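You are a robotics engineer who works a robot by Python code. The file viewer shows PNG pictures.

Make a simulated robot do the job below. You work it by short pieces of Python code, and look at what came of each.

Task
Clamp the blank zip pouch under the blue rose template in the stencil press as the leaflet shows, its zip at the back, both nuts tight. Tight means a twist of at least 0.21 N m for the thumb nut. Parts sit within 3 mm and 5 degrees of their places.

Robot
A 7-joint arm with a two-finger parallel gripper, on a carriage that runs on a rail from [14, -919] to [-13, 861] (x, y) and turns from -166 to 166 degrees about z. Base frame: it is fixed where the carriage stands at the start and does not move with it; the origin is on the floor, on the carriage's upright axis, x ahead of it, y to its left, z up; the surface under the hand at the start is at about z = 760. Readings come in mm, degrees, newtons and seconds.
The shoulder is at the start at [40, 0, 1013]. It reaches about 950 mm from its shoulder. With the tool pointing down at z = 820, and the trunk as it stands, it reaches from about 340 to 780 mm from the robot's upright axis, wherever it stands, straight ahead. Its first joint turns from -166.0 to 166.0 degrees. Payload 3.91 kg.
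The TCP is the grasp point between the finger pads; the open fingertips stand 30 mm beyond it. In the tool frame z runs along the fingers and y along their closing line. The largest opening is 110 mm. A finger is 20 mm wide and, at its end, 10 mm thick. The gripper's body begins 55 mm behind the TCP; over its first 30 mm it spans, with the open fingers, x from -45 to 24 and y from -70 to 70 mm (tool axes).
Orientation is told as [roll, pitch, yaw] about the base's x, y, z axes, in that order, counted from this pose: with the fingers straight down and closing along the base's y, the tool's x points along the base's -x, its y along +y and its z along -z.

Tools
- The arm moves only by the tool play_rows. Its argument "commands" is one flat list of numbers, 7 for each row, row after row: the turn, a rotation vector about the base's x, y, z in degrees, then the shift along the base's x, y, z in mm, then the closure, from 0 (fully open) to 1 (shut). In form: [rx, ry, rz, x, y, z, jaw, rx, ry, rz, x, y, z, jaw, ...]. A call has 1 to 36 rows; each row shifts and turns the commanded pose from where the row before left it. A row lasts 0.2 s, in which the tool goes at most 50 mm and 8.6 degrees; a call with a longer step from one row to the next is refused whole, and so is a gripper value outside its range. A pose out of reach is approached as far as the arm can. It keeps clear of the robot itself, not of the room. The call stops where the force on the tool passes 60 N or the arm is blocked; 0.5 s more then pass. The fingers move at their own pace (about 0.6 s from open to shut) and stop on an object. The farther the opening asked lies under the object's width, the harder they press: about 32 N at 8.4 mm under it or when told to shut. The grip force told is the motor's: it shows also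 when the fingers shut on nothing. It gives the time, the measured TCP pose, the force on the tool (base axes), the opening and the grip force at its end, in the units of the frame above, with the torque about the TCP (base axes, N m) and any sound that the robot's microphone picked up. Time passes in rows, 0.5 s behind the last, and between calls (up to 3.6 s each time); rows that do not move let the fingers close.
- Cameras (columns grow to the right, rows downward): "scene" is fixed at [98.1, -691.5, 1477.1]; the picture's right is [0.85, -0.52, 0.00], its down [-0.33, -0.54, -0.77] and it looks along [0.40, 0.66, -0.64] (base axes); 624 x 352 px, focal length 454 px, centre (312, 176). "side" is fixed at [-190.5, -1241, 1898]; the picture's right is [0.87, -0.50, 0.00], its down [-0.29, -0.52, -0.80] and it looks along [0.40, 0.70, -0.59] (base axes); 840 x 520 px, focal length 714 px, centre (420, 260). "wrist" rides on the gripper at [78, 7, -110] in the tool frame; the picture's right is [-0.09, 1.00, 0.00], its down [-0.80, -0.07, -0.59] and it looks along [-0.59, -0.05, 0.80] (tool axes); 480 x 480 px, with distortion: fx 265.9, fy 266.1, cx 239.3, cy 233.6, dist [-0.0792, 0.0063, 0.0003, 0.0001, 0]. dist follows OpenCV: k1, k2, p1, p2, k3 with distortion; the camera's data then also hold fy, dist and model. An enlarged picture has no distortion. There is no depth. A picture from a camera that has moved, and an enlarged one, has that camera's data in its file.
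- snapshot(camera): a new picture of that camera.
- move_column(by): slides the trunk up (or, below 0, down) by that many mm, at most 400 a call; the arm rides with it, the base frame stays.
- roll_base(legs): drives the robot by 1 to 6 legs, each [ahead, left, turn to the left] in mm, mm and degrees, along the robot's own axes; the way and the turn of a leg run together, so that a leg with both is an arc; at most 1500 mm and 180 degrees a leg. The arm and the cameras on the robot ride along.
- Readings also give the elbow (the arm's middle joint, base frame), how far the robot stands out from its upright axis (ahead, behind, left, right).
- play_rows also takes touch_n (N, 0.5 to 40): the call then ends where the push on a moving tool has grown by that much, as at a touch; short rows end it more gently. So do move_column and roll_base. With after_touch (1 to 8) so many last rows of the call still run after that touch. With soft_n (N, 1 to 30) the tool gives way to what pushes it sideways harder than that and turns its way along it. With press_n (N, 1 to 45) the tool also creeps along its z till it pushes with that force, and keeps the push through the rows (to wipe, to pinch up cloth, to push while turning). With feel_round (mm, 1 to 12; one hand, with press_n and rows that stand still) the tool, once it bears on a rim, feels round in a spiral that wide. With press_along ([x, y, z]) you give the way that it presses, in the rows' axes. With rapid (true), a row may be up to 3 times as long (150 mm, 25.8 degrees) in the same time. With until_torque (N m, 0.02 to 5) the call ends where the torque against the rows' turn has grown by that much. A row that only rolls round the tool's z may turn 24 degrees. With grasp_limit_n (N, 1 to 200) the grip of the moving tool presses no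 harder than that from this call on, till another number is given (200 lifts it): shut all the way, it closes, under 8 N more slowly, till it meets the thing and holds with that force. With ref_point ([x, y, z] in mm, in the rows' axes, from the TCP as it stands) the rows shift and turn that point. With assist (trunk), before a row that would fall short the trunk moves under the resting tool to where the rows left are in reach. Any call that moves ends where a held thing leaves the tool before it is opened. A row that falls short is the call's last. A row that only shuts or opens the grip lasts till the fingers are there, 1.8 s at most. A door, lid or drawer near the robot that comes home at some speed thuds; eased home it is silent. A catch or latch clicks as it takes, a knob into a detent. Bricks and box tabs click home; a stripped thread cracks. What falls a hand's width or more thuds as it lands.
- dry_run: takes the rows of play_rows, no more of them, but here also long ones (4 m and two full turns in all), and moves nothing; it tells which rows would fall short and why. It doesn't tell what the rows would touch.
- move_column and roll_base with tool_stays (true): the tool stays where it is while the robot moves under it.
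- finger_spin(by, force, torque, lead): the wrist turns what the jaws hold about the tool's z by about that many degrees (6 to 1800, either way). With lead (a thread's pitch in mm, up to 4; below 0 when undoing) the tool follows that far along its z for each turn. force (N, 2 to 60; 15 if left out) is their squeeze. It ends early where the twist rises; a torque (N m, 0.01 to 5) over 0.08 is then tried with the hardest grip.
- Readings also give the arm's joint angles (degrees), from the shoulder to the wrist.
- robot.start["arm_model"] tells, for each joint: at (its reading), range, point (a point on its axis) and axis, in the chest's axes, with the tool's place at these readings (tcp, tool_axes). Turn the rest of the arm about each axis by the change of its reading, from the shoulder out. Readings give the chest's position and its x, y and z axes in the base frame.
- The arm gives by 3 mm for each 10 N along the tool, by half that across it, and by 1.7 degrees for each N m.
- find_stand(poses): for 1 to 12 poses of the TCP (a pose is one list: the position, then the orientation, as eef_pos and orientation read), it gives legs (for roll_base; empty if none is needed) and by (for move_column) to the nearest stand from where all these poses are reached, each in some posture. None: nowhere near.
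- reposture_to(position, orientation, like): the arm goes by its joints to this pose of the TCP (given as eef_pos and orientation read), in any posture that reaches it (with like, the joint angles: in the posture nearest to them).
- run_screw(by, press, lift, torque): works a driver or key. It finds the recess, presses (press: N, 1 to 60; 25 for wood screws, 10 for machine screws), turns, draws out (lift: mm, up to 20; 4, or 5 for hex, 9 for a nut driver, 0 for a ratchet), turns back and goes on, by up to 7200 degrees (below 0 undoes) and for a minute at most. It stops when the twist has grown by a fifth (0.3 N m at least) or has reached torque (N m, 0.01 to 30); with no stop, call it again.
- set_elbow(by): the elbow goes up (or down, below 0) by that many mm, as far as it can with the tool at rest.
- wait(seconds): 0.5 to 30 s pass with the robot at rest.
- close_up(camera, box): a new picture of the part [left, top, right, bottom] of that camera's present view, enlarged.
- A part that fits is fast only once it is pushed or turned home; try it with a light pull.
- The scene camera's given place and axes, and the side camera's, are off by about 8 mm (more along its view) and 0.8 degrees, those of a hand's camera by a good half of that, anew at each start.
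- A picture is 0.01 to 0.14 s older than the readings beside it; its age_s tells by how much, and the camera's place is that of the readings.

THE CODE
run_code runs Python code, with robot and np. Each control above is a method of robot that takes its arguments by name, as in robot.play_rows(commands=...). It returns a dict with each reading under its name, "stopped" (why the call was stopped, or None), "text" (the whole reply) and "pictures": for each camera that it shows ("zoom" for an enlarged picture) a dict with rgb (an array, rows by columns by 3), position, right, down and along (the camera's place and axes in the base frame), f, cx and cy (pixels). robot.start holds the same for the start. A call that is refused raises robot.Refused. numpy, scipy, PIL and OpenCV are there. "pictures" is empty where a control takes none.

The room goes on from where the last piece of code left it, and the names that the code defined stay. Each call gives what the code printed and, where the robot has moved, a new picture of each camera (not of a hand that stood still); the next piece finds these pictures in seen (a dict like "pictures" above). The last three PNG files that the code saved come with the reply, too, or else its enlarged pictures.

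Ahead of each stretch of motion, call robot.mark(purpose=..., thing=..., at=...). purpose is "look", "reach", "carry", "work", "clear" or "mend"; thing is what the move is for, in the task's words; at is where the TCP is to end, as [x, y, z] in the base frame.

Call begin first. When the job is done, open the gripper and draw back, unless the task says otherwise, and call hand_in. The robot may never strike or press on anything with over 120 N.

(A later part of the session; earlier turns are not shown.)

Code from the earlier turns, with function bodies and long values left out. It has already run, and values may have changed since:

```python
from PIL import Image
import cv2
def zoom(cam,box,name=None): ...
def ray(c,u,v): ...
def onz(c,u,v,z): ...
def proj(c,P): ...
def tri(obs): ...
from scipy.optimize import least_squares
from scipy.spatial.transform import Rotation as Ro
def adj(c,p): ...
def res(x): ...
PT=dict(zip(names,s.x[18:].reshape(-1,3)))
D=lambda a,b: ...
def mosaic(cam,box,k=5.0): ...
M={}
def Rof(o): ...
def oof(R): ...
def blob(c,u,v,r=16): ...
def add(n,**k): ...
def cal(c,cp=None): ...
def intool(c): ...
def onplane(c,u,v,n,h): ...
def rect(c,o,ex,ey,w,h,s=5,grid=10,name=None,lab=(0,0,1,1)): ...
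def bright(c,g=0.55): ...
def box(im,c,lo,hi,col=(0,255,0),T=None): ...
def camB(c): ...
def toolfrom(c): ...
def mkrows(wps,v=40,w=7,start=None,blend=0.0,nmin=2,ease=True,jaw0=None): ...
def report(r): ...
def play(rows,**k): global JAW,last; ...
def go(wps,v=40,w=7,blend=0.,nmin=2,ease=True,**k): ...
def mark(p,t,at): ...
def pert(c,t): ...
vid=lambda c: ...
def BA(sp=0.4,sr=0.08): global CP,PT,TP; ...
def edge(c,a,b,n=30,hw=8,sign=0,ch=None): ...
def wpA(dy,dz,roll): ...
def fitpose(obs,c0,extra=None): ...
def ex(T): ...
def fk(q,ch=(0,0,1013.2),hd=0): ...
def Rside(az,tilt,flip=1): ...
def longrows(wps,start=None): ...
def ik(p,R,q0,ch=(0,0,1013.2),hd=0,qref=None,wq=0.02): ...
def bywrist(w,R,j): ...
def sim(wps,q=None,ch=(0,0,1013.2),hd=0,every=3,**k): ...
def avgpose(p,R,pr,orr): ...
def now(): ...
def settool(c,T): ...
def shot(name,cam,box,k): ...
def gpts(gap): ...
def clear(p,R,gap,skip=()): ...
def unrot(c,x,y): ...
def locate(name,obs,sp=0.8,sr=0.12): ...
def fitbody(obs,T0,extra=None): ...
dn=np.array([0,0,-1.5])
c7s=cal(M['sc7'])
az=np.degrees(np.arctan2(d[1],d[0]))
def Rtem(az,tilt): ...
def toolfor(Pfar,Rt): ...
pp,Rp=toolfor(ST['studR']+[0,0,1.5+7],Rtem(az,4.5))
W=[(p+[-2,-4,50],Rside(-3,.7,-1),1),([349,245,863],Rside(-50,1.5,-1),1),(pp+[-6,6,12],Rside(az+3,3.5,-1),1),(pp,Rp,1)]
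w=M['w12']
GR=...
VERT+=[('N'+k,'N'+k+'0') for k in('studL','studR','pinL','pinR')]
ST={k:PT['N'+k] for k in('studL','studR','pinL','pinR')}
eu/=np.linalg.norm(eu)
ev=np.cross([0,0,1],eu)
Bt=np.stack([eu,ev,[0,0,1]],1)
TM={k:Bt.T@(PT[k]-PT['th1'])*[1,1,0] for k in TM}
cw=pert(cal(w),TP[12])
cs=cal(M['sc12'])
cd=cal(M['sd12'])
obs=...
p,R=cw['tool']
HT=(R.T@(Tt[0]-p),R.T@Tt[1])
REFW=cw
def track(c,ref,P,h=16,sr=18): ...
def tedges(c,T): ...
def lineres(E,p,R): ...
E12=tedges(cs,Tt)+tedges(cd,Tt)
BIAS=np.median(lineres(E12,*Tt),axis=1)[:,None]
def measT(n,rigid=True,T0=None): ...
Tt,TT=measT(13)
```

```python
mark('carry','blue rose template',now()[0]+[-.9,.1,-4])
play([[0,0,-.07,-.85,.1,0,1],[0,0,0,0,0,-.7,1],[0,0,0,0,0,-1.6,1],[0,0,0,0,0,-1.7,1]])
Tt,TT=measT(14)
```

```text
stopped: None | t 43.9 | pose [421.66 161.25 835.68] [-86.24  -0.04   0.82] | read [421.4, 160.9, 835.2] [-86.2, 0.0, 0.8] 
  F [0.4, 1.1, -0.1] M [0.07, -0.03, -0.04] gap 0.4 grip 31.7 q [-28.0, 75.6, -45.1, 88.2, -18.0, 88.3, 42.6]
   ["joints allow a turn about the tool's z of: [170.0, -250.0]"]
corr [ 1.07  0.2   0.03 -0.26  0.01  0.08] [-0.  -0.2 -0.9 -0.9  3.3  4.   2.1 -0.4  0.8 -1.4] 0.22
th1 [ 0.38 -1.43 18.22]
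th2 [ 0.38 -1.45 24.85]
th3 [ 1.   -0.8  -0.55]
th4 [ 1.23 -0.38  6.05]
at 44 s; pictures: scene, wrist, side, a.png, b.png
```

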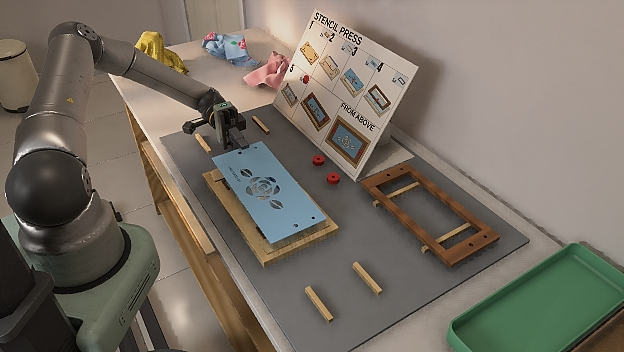

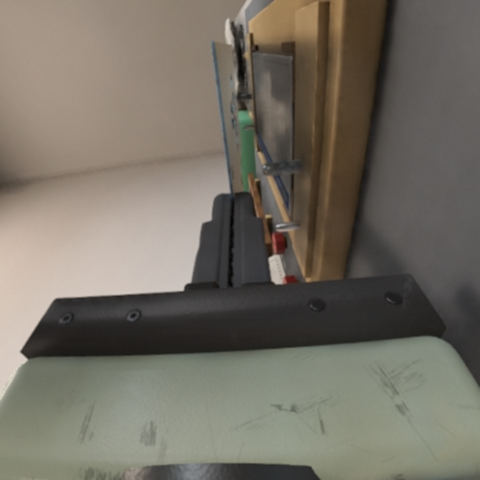

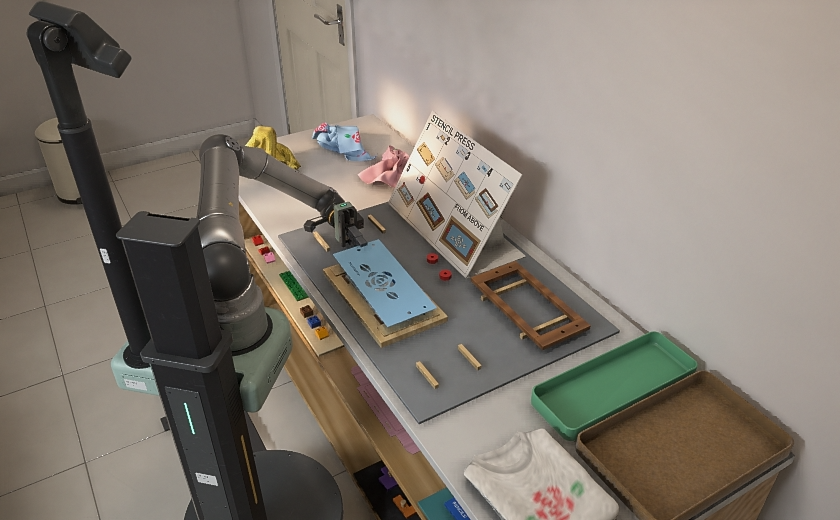

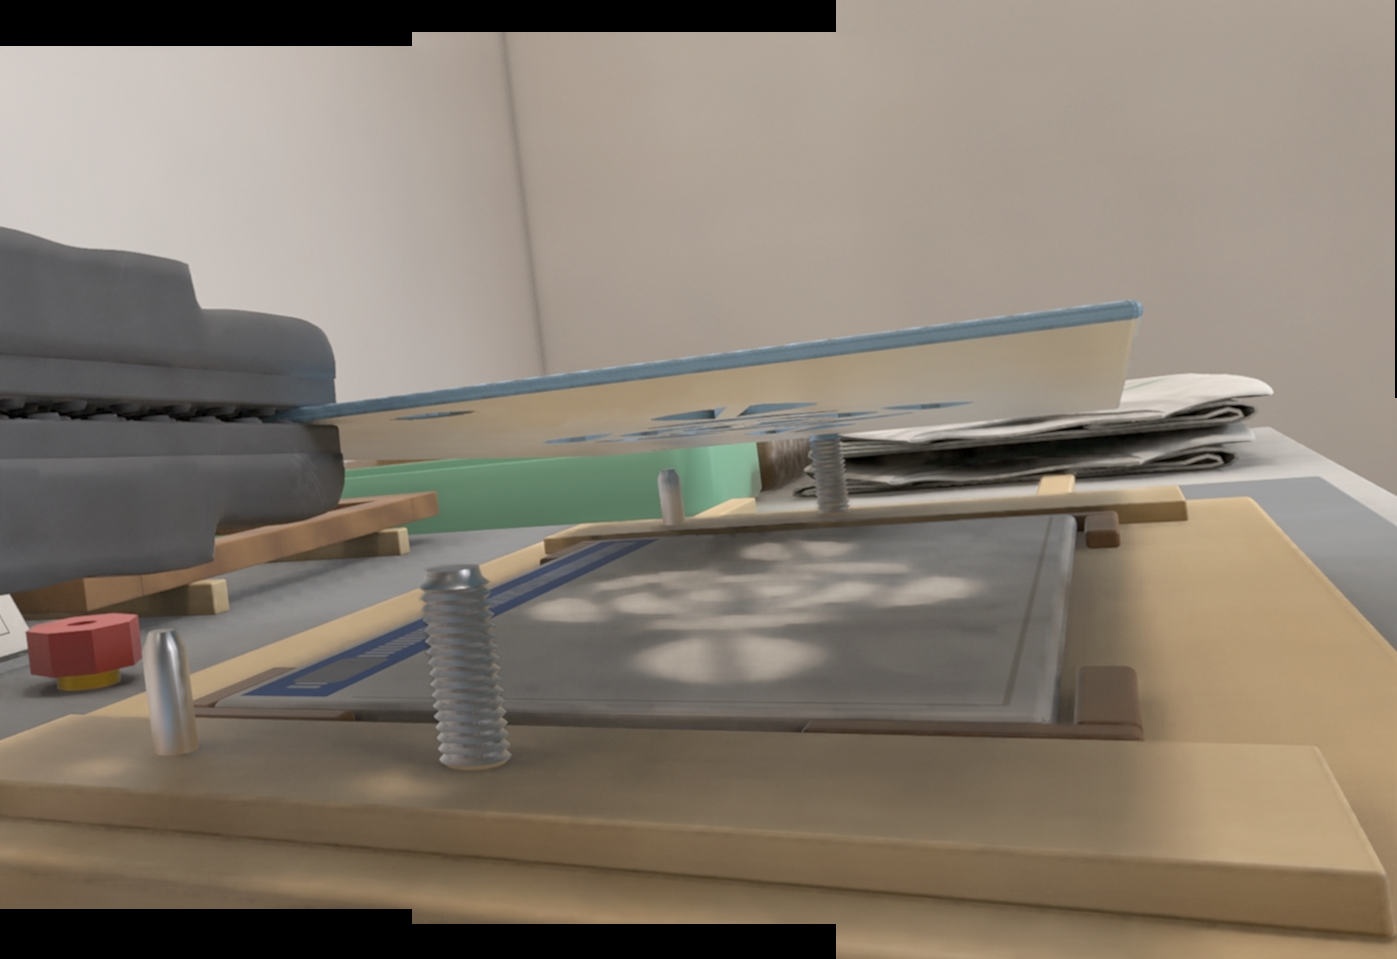

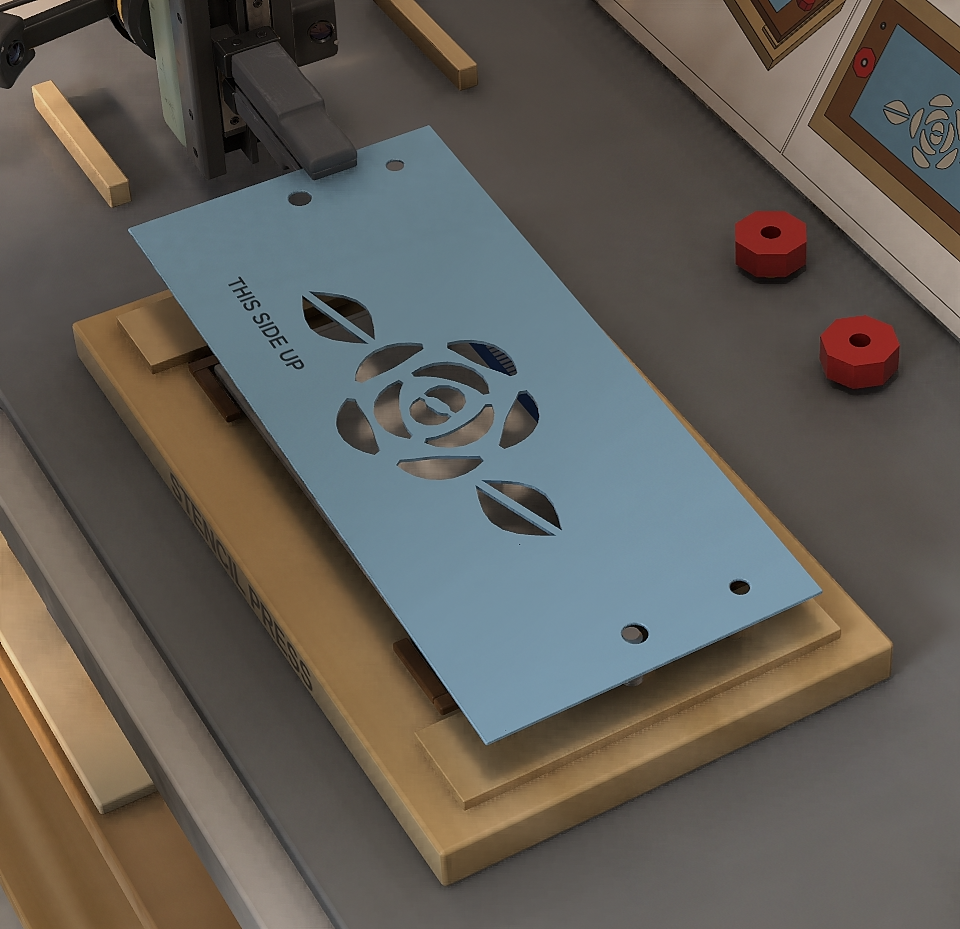

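```python
p,R=TT;far=R@(HT[0]+HT[1]@(TM['th3']+dn/2))
mark('carry','blue rose template',p+[-.9,.5,0])
play([[0,0,-.05,-.9,.8,0,1],[0.1,0,0,0,0,-.5,1],[.3,0,0,0,0,-1.5,1],[.3,0,0,0,0,-1.5,1]],ref_point=[float(x) for x in far])
Tt,TT=measT(15)
```

```text
stopped: None | t 45.1 | pose [420.22 163.17 835.63] [-85.85  -0.22   1.  ] | read [419.3, 163.5, 835.8] [-85.9, -0.2, 1.0] 
  F [-0.7, -0.1, -0.5] M [0.1, 0.0, -0.01] gap 0.4 grip 31.6 q [-28.4, 75.2, -45.0, 88.6, -17.8, 88.1, 42.9]
   ["joints allow a turn about the tool's z of: [170.0, -250.0]"]
corr [-0.07 -0.51  0.47 -0.04  0.07  0.04] [-0.3  0.2 -0.2 -0.7 -0.3  0.5  1.3  3.8 -0.6  0.3  0.2  0.1] 0.17
th1 [-2.11 -0.23 18.2 ]
th2 [-2.11 -0.14 24.92]
th3 [-0.83  0.63 -3.29]
th4 [-0.6   1.14  3.39]
at 45 s; pictures: scene, wrist, side, a.png, b.png
```

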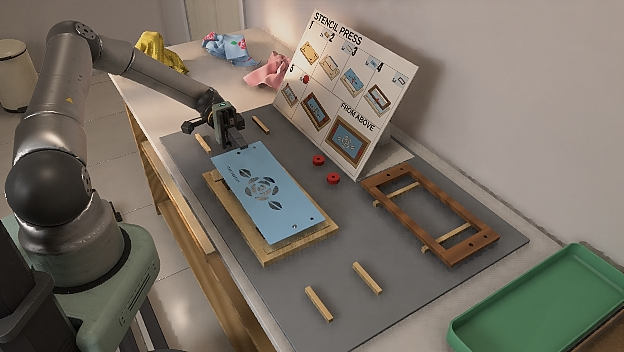

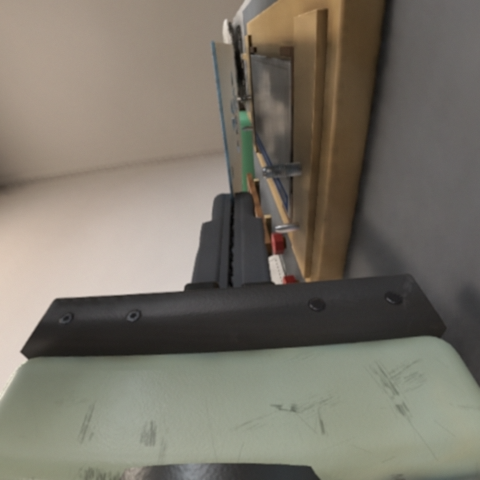

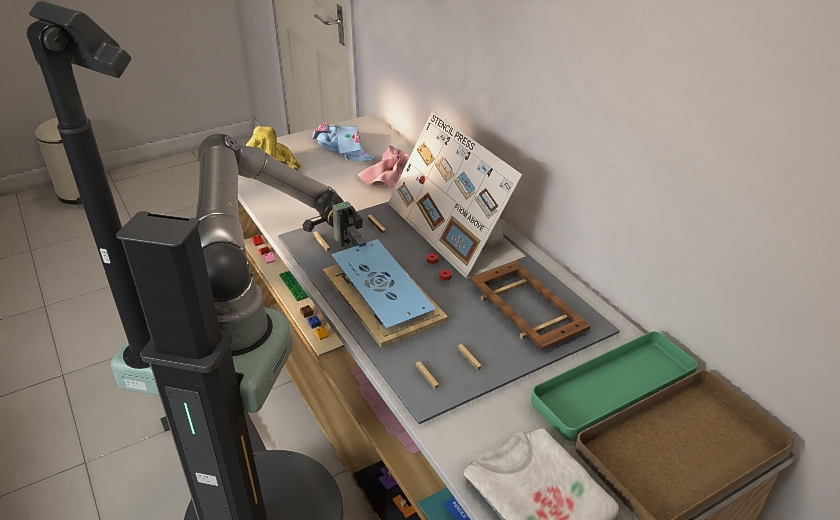

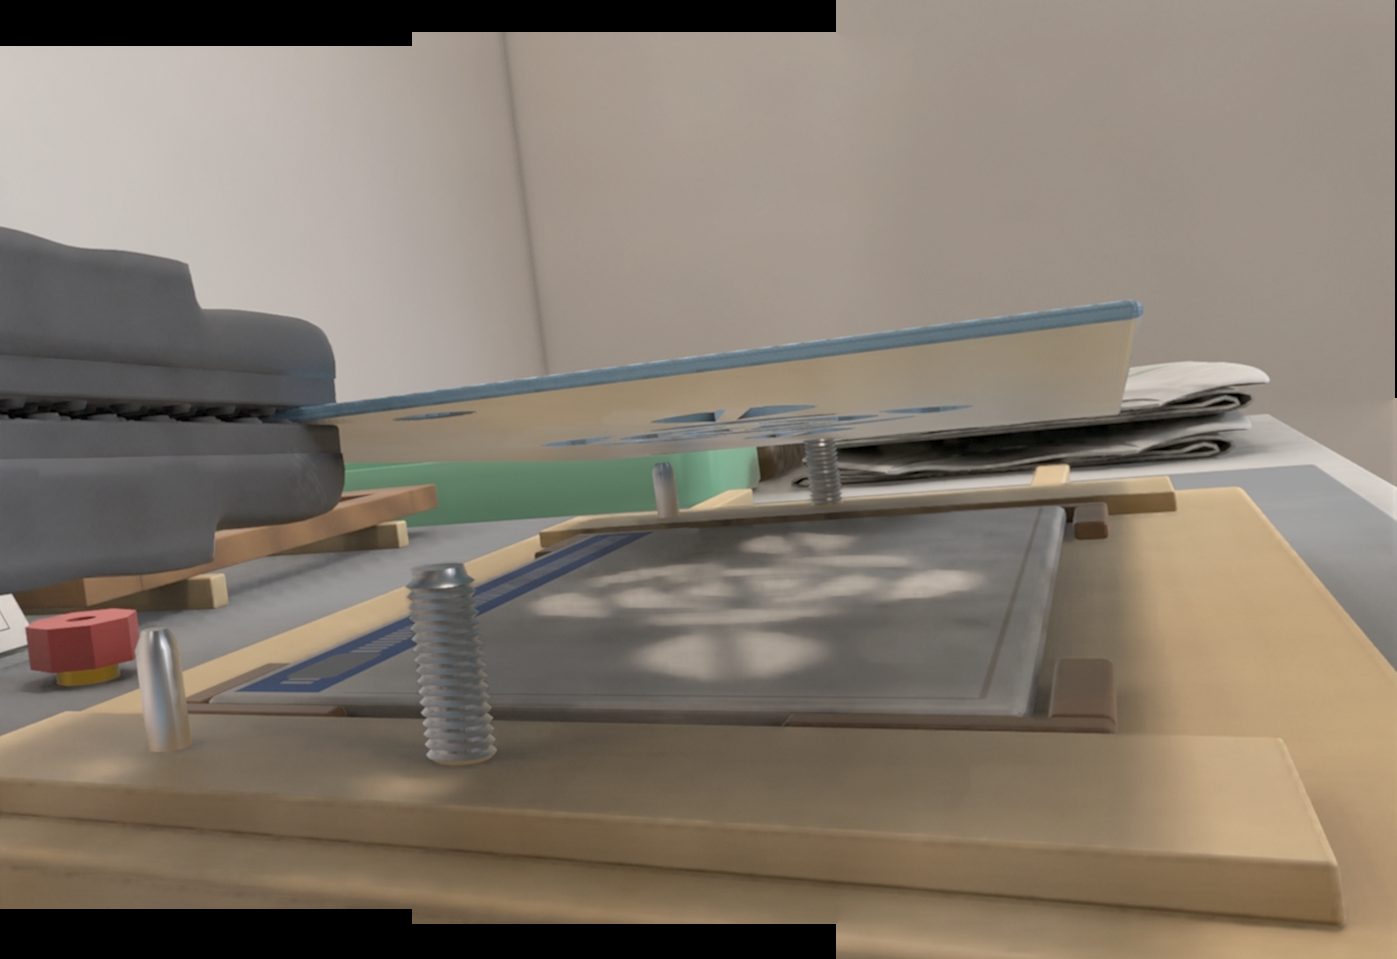

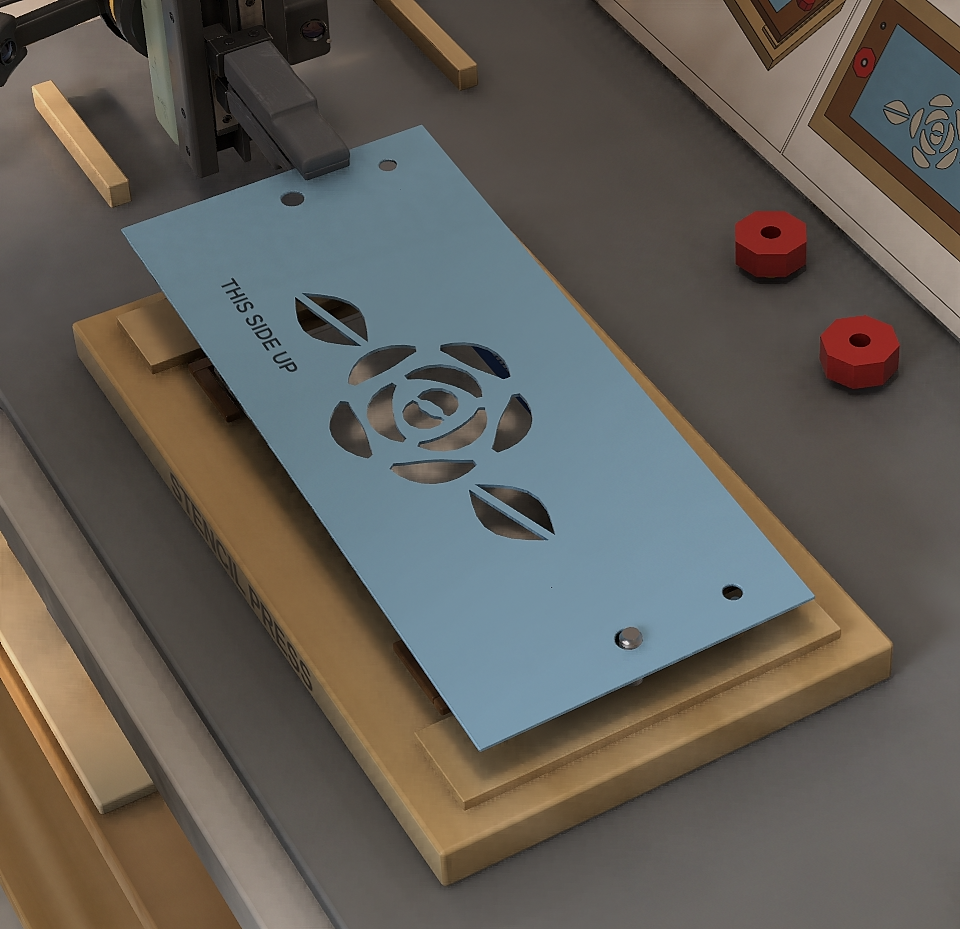

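```python
p,R=TT;far=R@(HT[0]+HT[1]@(TM['th3']+dn/2))
mark('carry','blue rose template',p+[1.7,-2.5,-1])
ax=np.array([np.cos(np.radians(.9)),np.sin(np.radians(.9)),0])
rows=[[0,0,-.22,.55,-.65,-.5,1]]+[[*(ax*a),0,0,-dz,1] for a,dz in((.3,1.6),(.3,1.7),(.35,2),(.5,2.7),(.65,3.3),(.65,3.2),(.45,2))]
play(rows,ref_point=[float(x) for x in far])
Tt,TT=measT(16)
```

```text
stopped: None | t 47.0 | pose [422.   160.46 835.98] [-82.79  -0.09   0.63] | read [420.8, 160.7, 835.1] [-82.8, -0.1, 0.5] 
  F [-1.4, 3.0, -0.5] M [-0.05, -0.03, -0.02] gap 0.4 grip 31.8 q [-27.7, 73.6, -44.7, 89.3, -16.9, 86.3, 42.6]
   ["joints allow a turn about the tool's z of: [170.0, -250.0]"]
corr [ 0.61  0.61 -0.36 -0.91  0.02  0.02] [-0.3 -0.7  0.2 -0.8 14.4 -2.6 14.5 -2.2 14.  -2.3] 0.3
th1 [ 0.1  -1.56 16.38]
th2 [ 0.11 -1.76 23.04]
th3 [ -0.41   0.27 -14.96]
th4 [-0.18  0.5  -8.34]
at 47 s; pictures: scene, wrist, side, a.png, b.png
```

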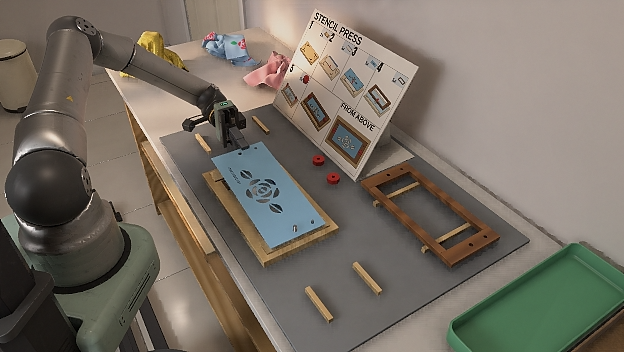

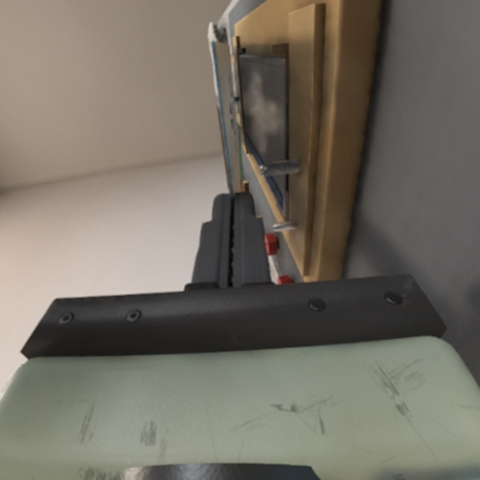

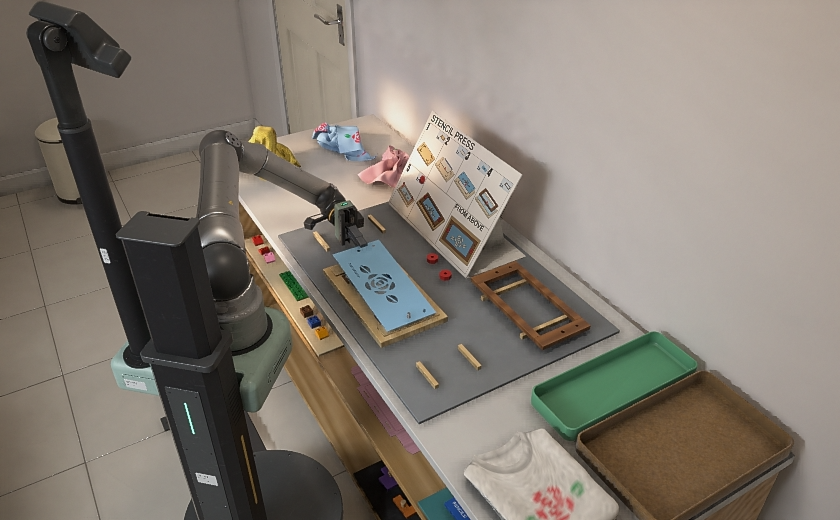

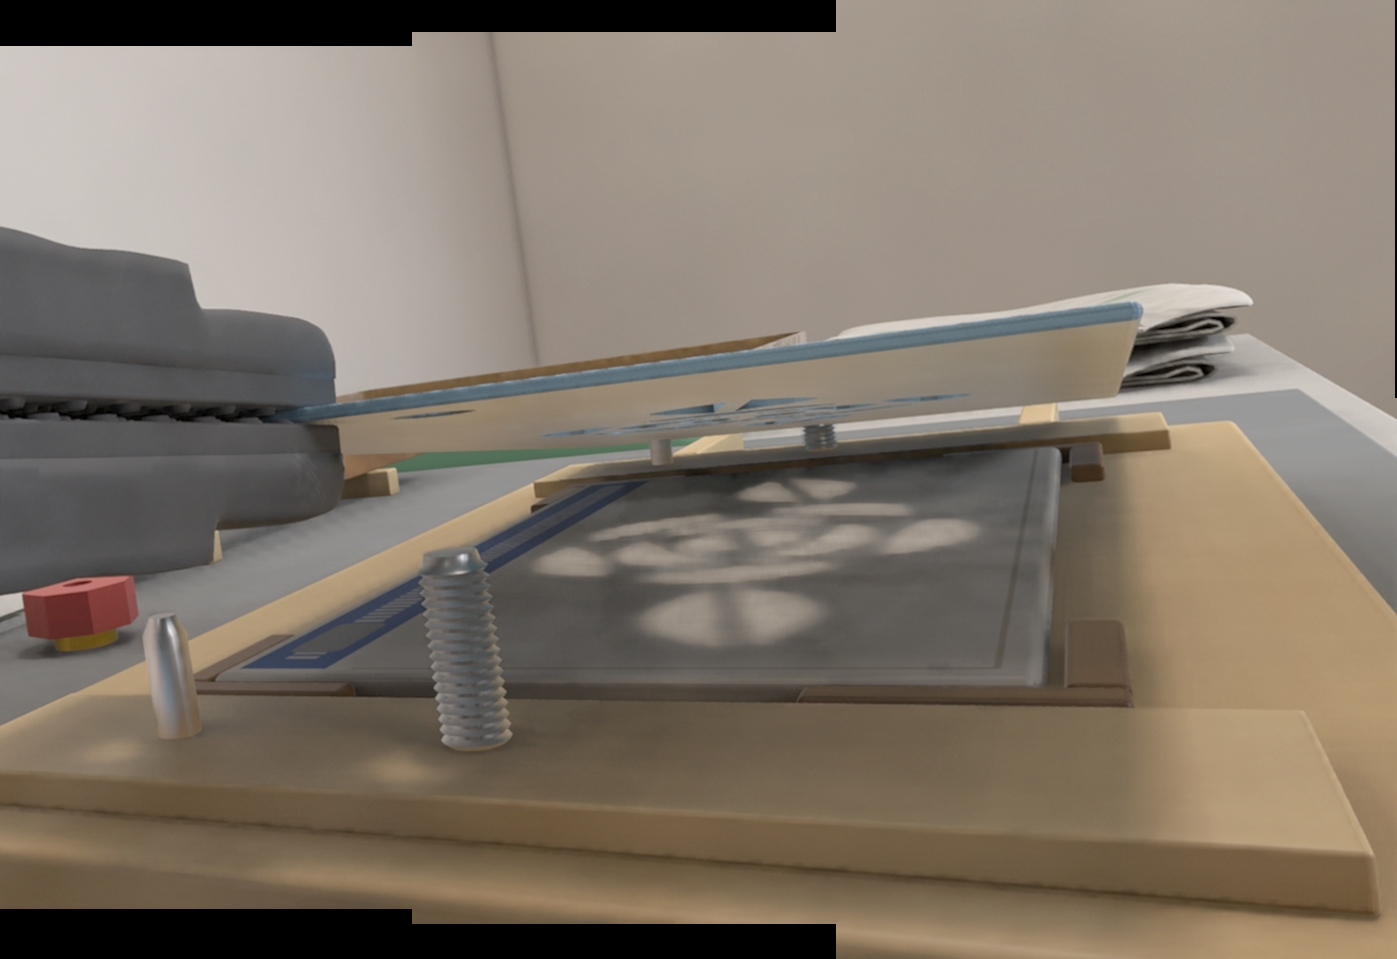

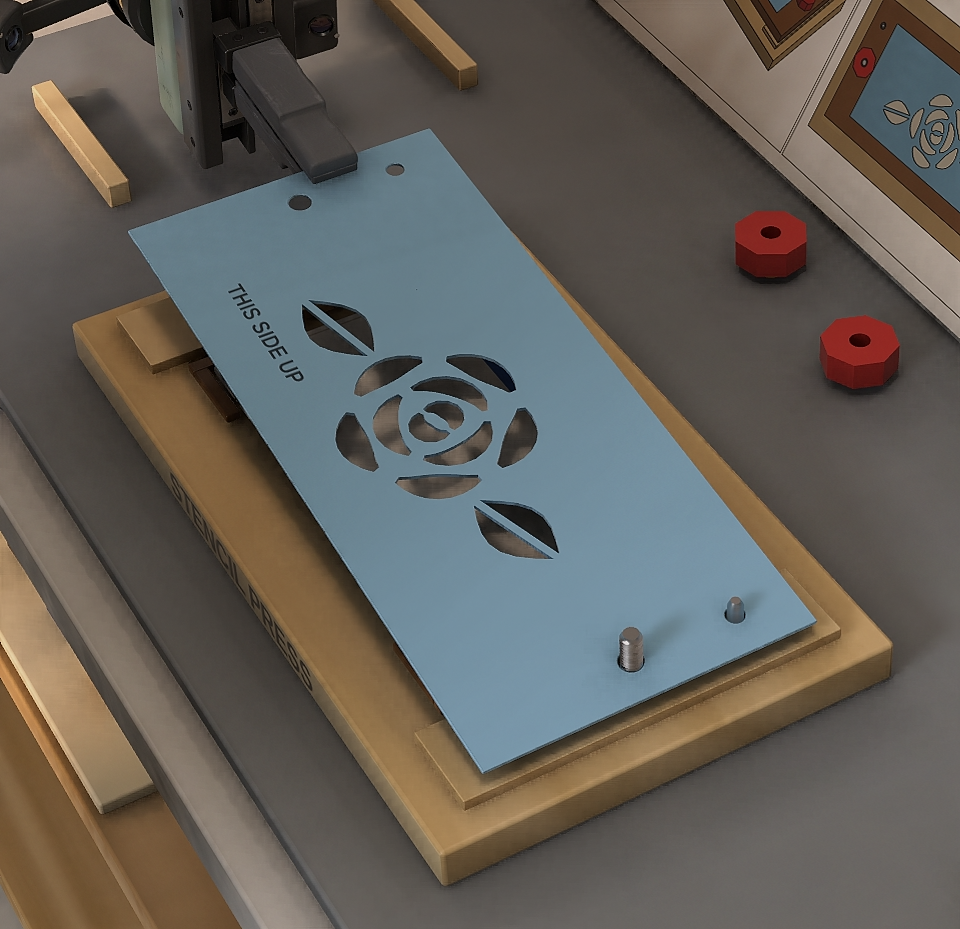

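```python
p,R=now();G=R@[0,0,25]
mark('carry','blue rose template',p+[0,1.3,-11.5])
rows=[[0,0,0.1,-.2,.9,0,1]]+[[*(ax*5.8*f),0,.9*f,-14*f,1] for f in(.1,.2,.25,.22,.15,.08)]
play(rows,ref_point=[float(x) for x in G],touch_n=12)
def measH(n,zfar=794):
    w=cal(shot('w%d'%n,'wrist',[160,0,330,260],5.0));s=cal(shot('sc%d'%n,'scene',[190,120,350,275],6.0));d=cal(shot('sd%d'%n,'side',[315,220,455,352],6.0))
    Image.fromarray(np.rot90(bright(w,.7)['rgb'],-1)).save('a.png');Image.fromarray(s['rgb']).save('b.png')
    return w,s,d
w,s,d=measH(17)
```

```text
stopped: None | t 48.8 | pose [423.23 161.39 825.12] [-77.21  -0.17   0.67] | read [423.4, 161.3, 825.0] [-77.3, -0.2, 0.7] 
  F [-0.3, 1.6, 0.6] M [-0.36, 0.06, -0.03] gap 1.3 grip 31.9 q [-27.0, 71.7, -43.7, 90.3, -14.6, 82.7, 43.1]
   ["joints allow a turn about the tool's z of: [180.0, -250.0]"]
at 49 s; pictures: scene, wrist, side, a.png, b.png
```

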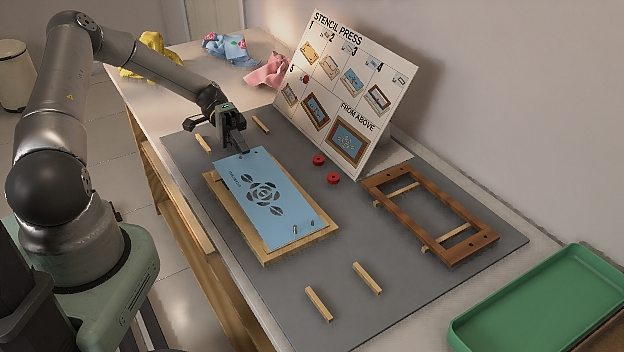

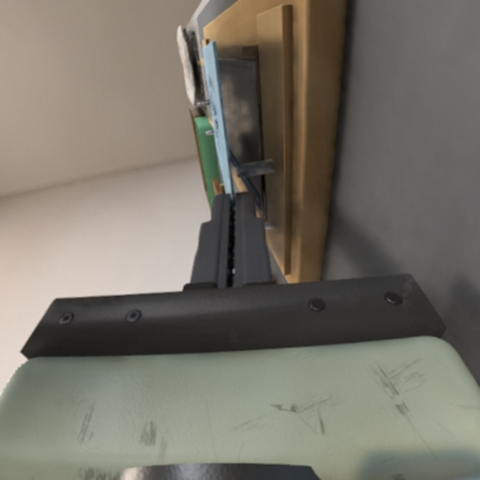

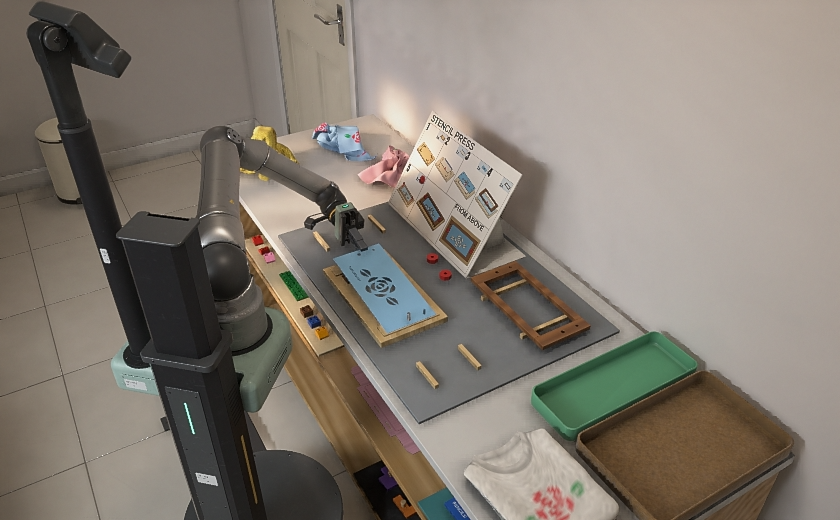

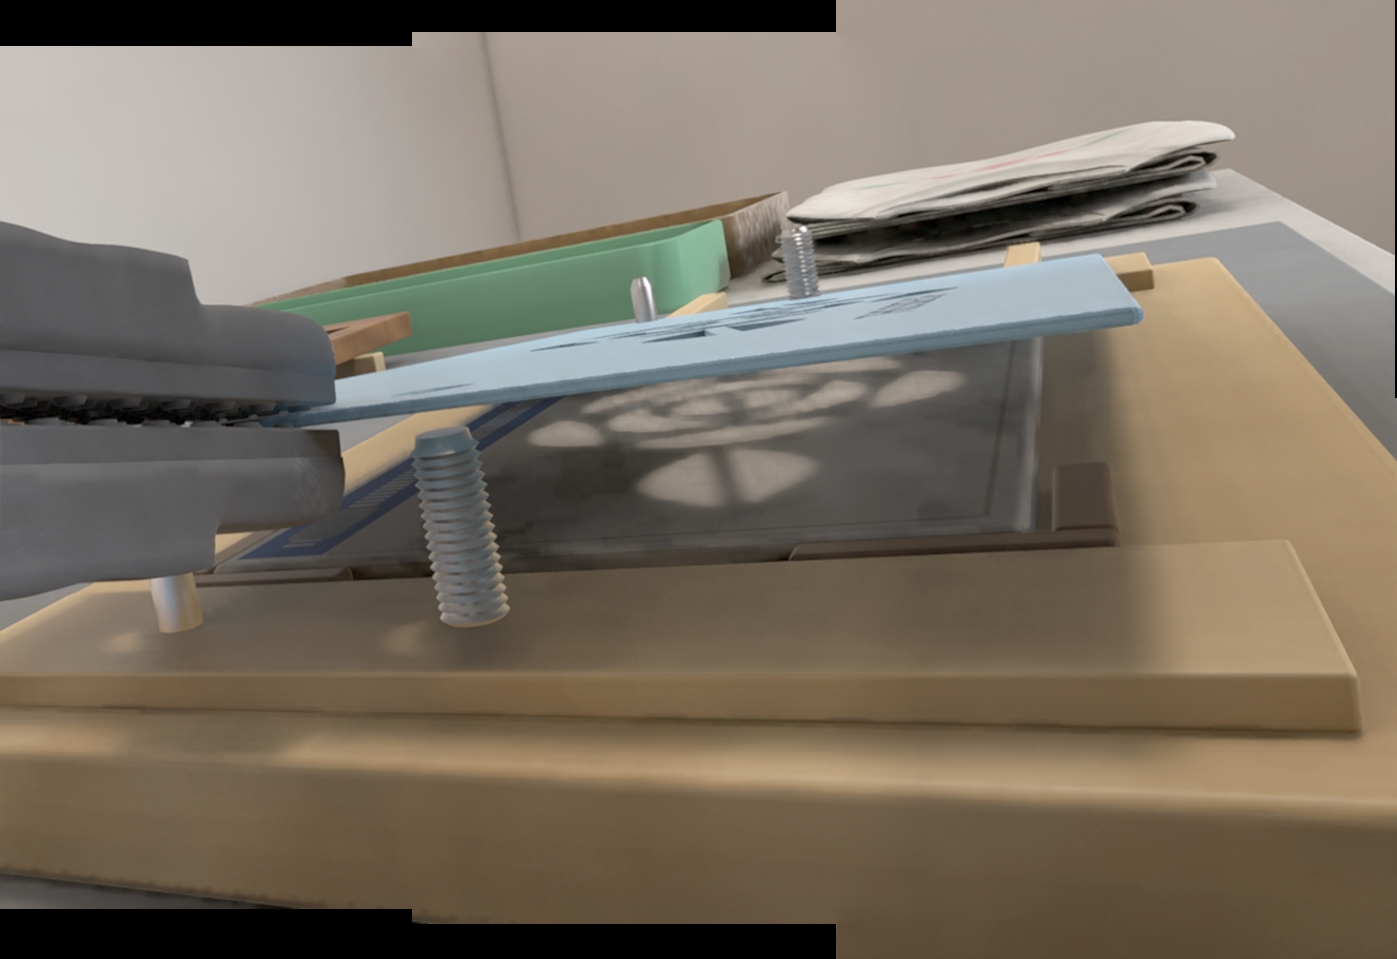

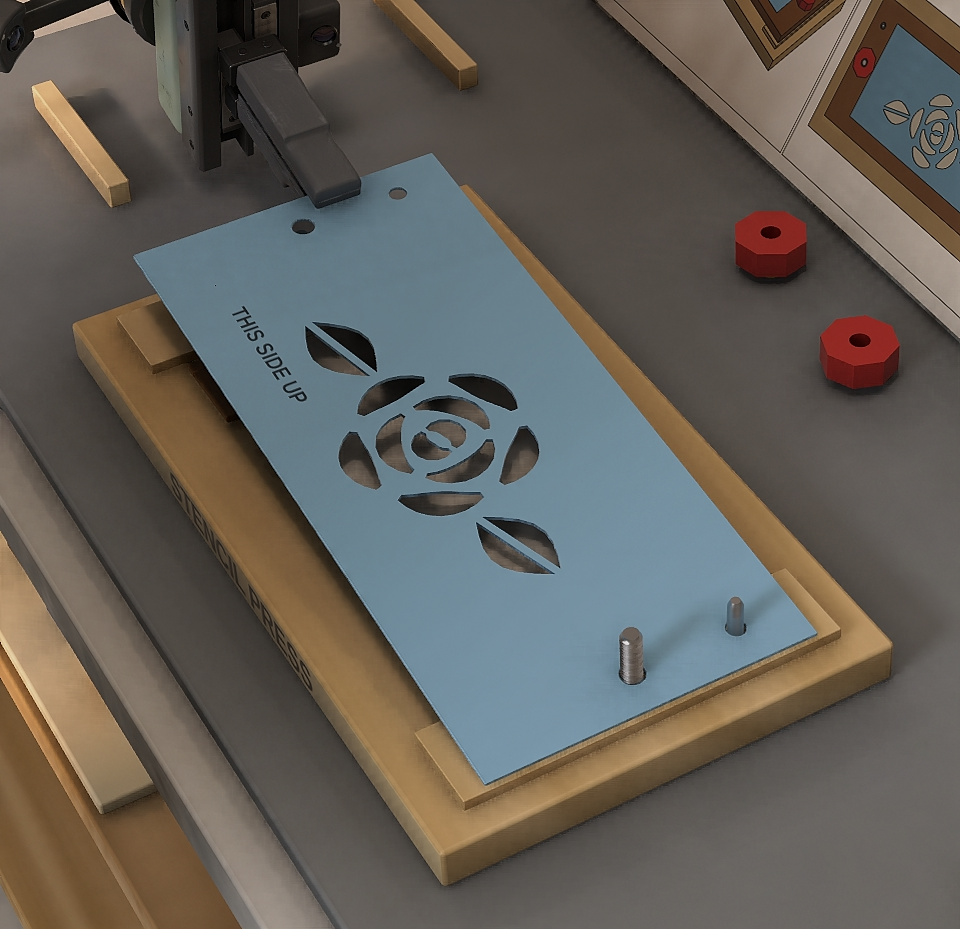

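```python
cw=locate('w17',[(PT['N'+k],unrot(w,*xy)) for k,xy in(('studL',(443,432)),('studL0',(474,615)),('pinL0',(180,625)),('studR',(796,229)),('pinR',(640,279)),('rLfi',(1289,541)))])
obs=[(s,TM[k],uv) for k,uv in(('t1',(432,153)),('t2',(133,256)),('t3',(486,782)),('t4',(818,634)),('th1',(303.5,226)),('th2',(398,193)))]
obs+=[(cw,TM['t2'],unrot(w,1141,306)),(cw,TM['t2']+dn,unrot(w,1144,323)),(cw,TM['t3'],unrot(w,1101,254)),(cw,TM['th1'],unrot(w,433,389))]
Tt=fitbody(obs,(ST['studL']+[0,0,4],Rtem(az,5.5)))
E=tedges(s,Tt)+tedges(d,Tt)
Tt=fitbody(obs,Tt,lambda p,R:np.median(lineres(E,p,R)-BIAS,axis=1)*2)
for a,b in(('th1','studL'),('th2','pinL'),('th3','studR'),('th4','pinR')): print(a,Tt[0]+Tt[1]@(TM[a]+dn/2)-ST[b])
print(proj(s,ST['studL']),proj(s,ST['studL']+[0,0,4.5]),track(s,c7s,PT['b_fr']),proj(s,PT['b_fr']))
```

```text
corr [-0.18 -0.29  0.43 -0.21  0.24  0.03] res [-0.94  1.49  1.38 -0.99  0.55 -0.85 -0.35  1.22 -0.32 -1.16 -0.58  0.09]
res [-2.   0.5 -0.4 -0.  -1.5  1.1 -0.2 -1.7 -1.3  0.5 -1.6  0.5 -1.1  0.2  1.   0.9  0.1  0.6 -0.1 -0.9]
res [-2.   0.6 -0.5 -0.1 -2.   0.6 -0.5 -2.2 -1.5  0.5 -1.6  0.5 -0.6 -0.   1.5  0.7 -1.1  0.1  0.2 -0.8  0.1 -1.3 -0.4  1.2  0.4 -1.3 -0.7  1.2]
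th1 [ 0.51 -1.09  4.06]
th2 [ 0.52 -1.3  10.66]
th3 [ -0.1   -0.06 -19.87]
th4 [  0.13   0.17 -13.32]
[300.78 234.93] [299.72 225.99] (array([441.21, 854.57]), 0.9974832534790039) [441.32 855.3 ]
at 49 s; pictures: none, as the robot has not moved
```

```python
p,R=now();G=R@[0,0,25]
mark('carry','blue rose template',p+[-.8,.3,-10.5])
rows=[[0,0,0.08,-.8,1.2,-.3,1]]+[[*(ax*7.5*f),0,0,-13.2*f,1] for f in(.08,.12,.13,.14,.15,.15,.14,.09)]
play(rows,ref_point=[float(x) for x in G],touch_n=6)
w,s,d=measH(18)
```

```text
stopped: None | t 51.1 | pose [421.41 161.84 813.09] [-69.7   -0.1    0.85] | read [420.1, 162.2, 813.4] [-69.7, -0.1, 0.8] 
  F [0.6, 2.2, 0.3] M [-0.36, 0.02, 0.05] gap 3.1 grip 32.0 q [-26.3, 68.6, -42.4, 92.7, -12.0, 77.0, 43.4]
   ["joints allow a turn about the tool's z of: [180.0, -250.0]"]
at 51 s; pictures: scene, wrist, side, a.png, b.png
```

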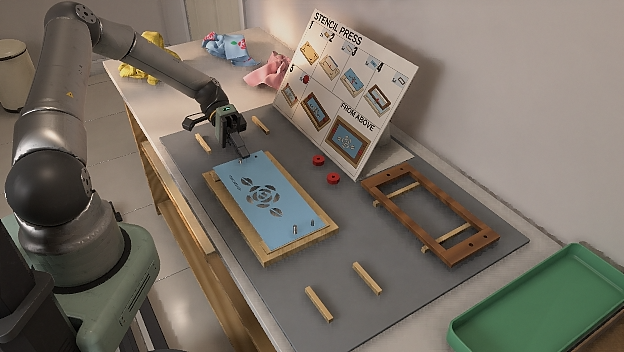

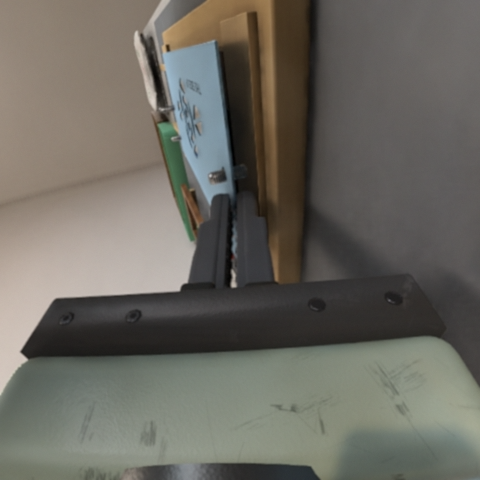

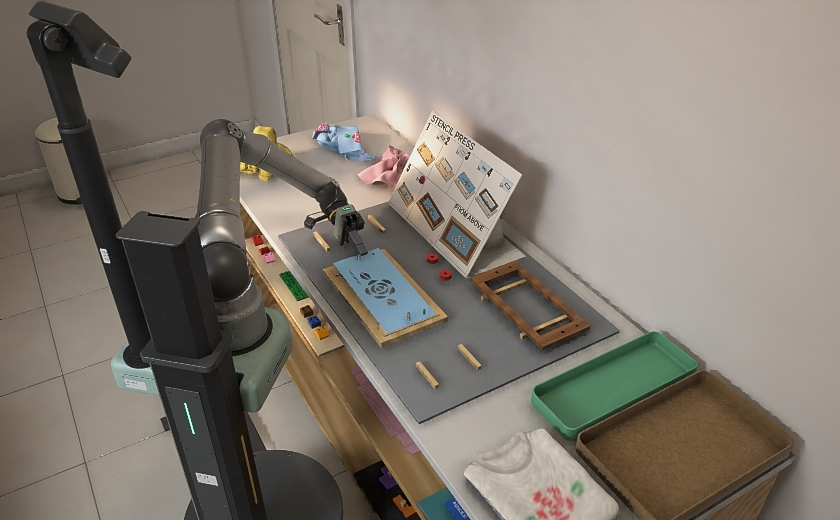

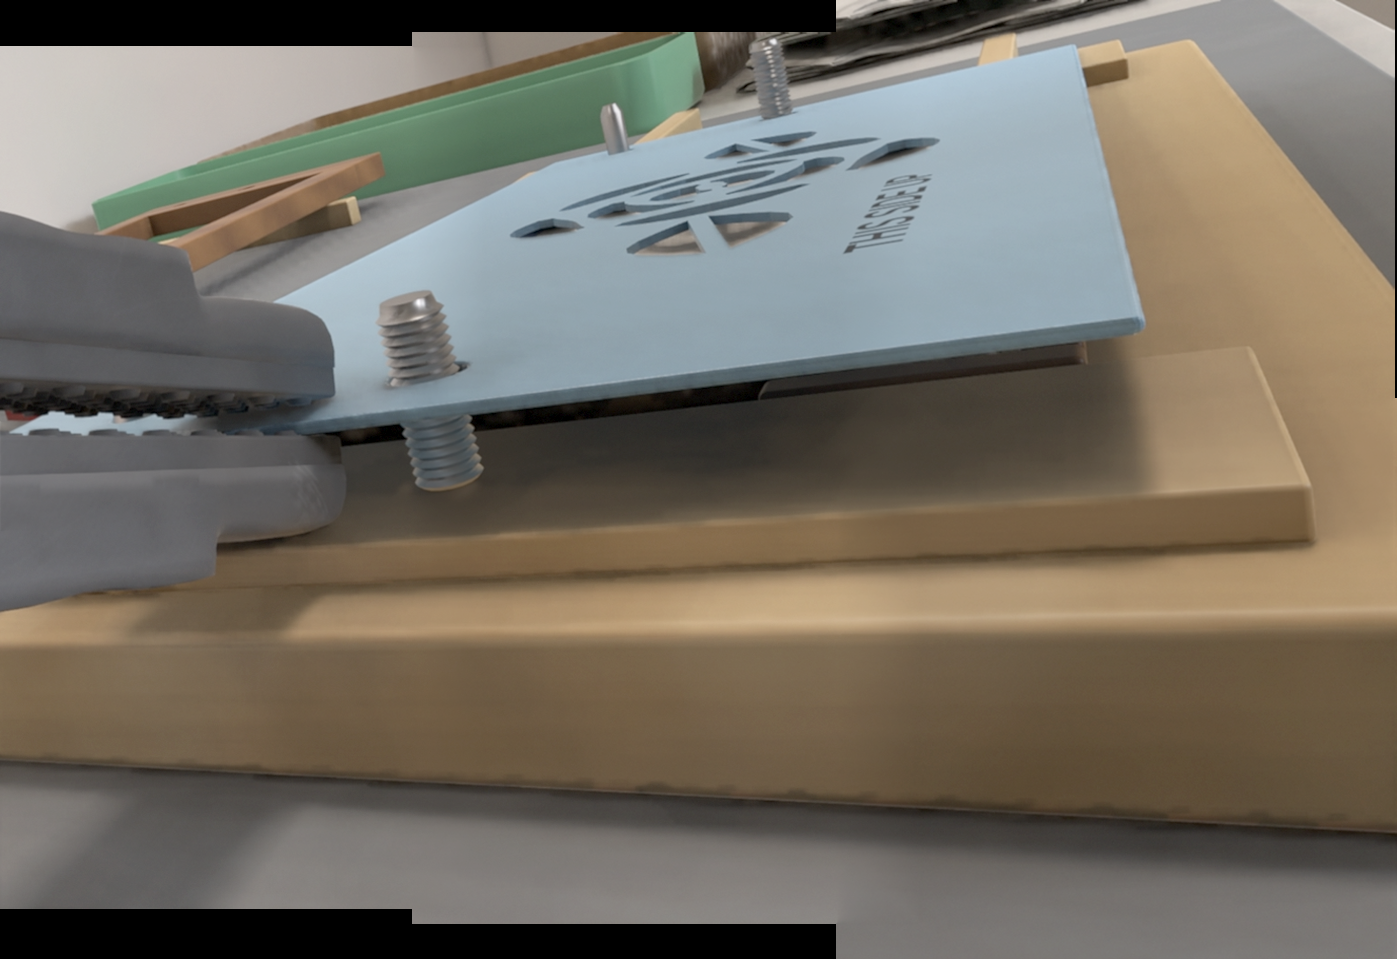

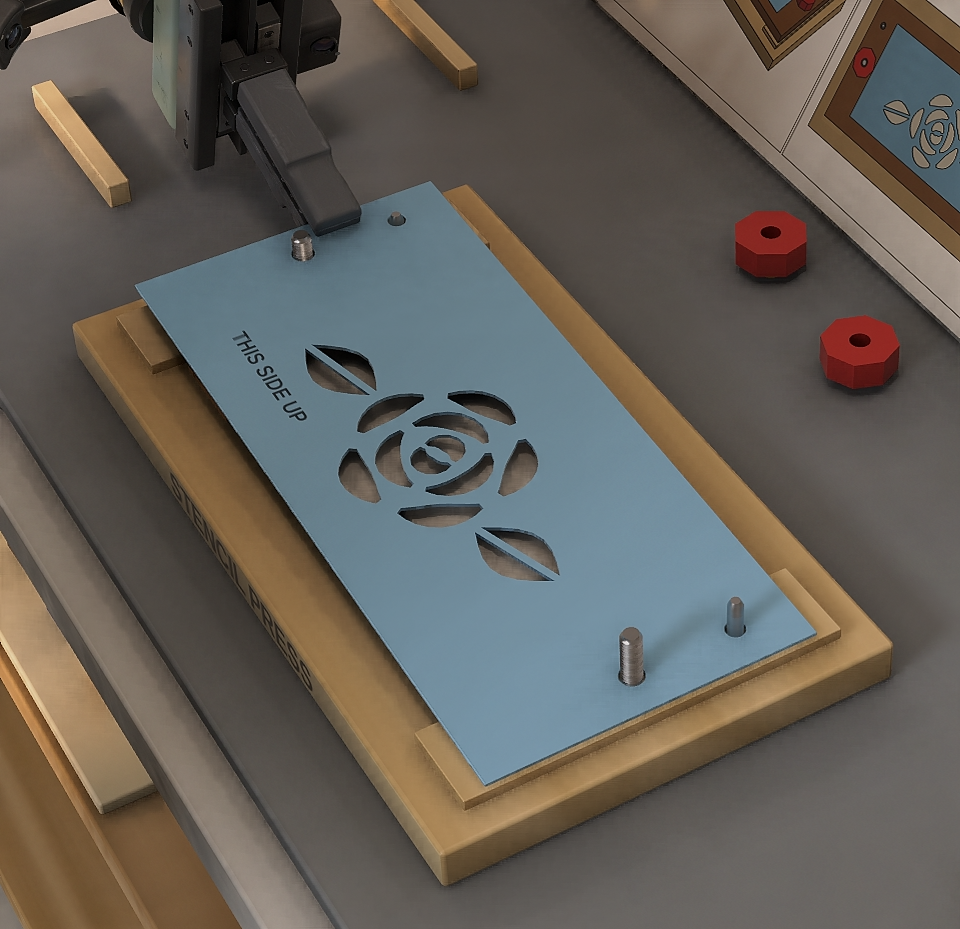

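```python
p,R=now()
mark('clear','blue rose template',p+[0,24,14])
j=.925
play([[0,0,0,0,0,2.2,j],[0,0,0,0,0,0,j],[0,0,0,0,2.5,.2,j],[0,0,0,0,4,0,j],[0,0,0,0,5,0,j],[0,0,0,0,6,.5,j],[0,0,0,0,4.5,4,j],[0,0,0,0,2,7,j]])
w,s,d=measH(19)
```

```text
stopped: None | t 53.2 | pose [423.13 183.89 828.92] [-69.17  -0.37   0.93] | read [422.5, 184.3, 828.6] [-69.2, -0.4, 0.9] 
  F [0.1, -0.5, 0.1] M [0.0, 0.0, 0.0] gap 8.2 grip 0.0 q [-26.8, 67.6, -42.4, 89.8, -11.9, 80.5, 42.8]
   ["joints allow a turn about the tool's z of: [180.0, -250.0]"]
at 53 s; pictures: scene, wrist, side, a.png, b.png
```

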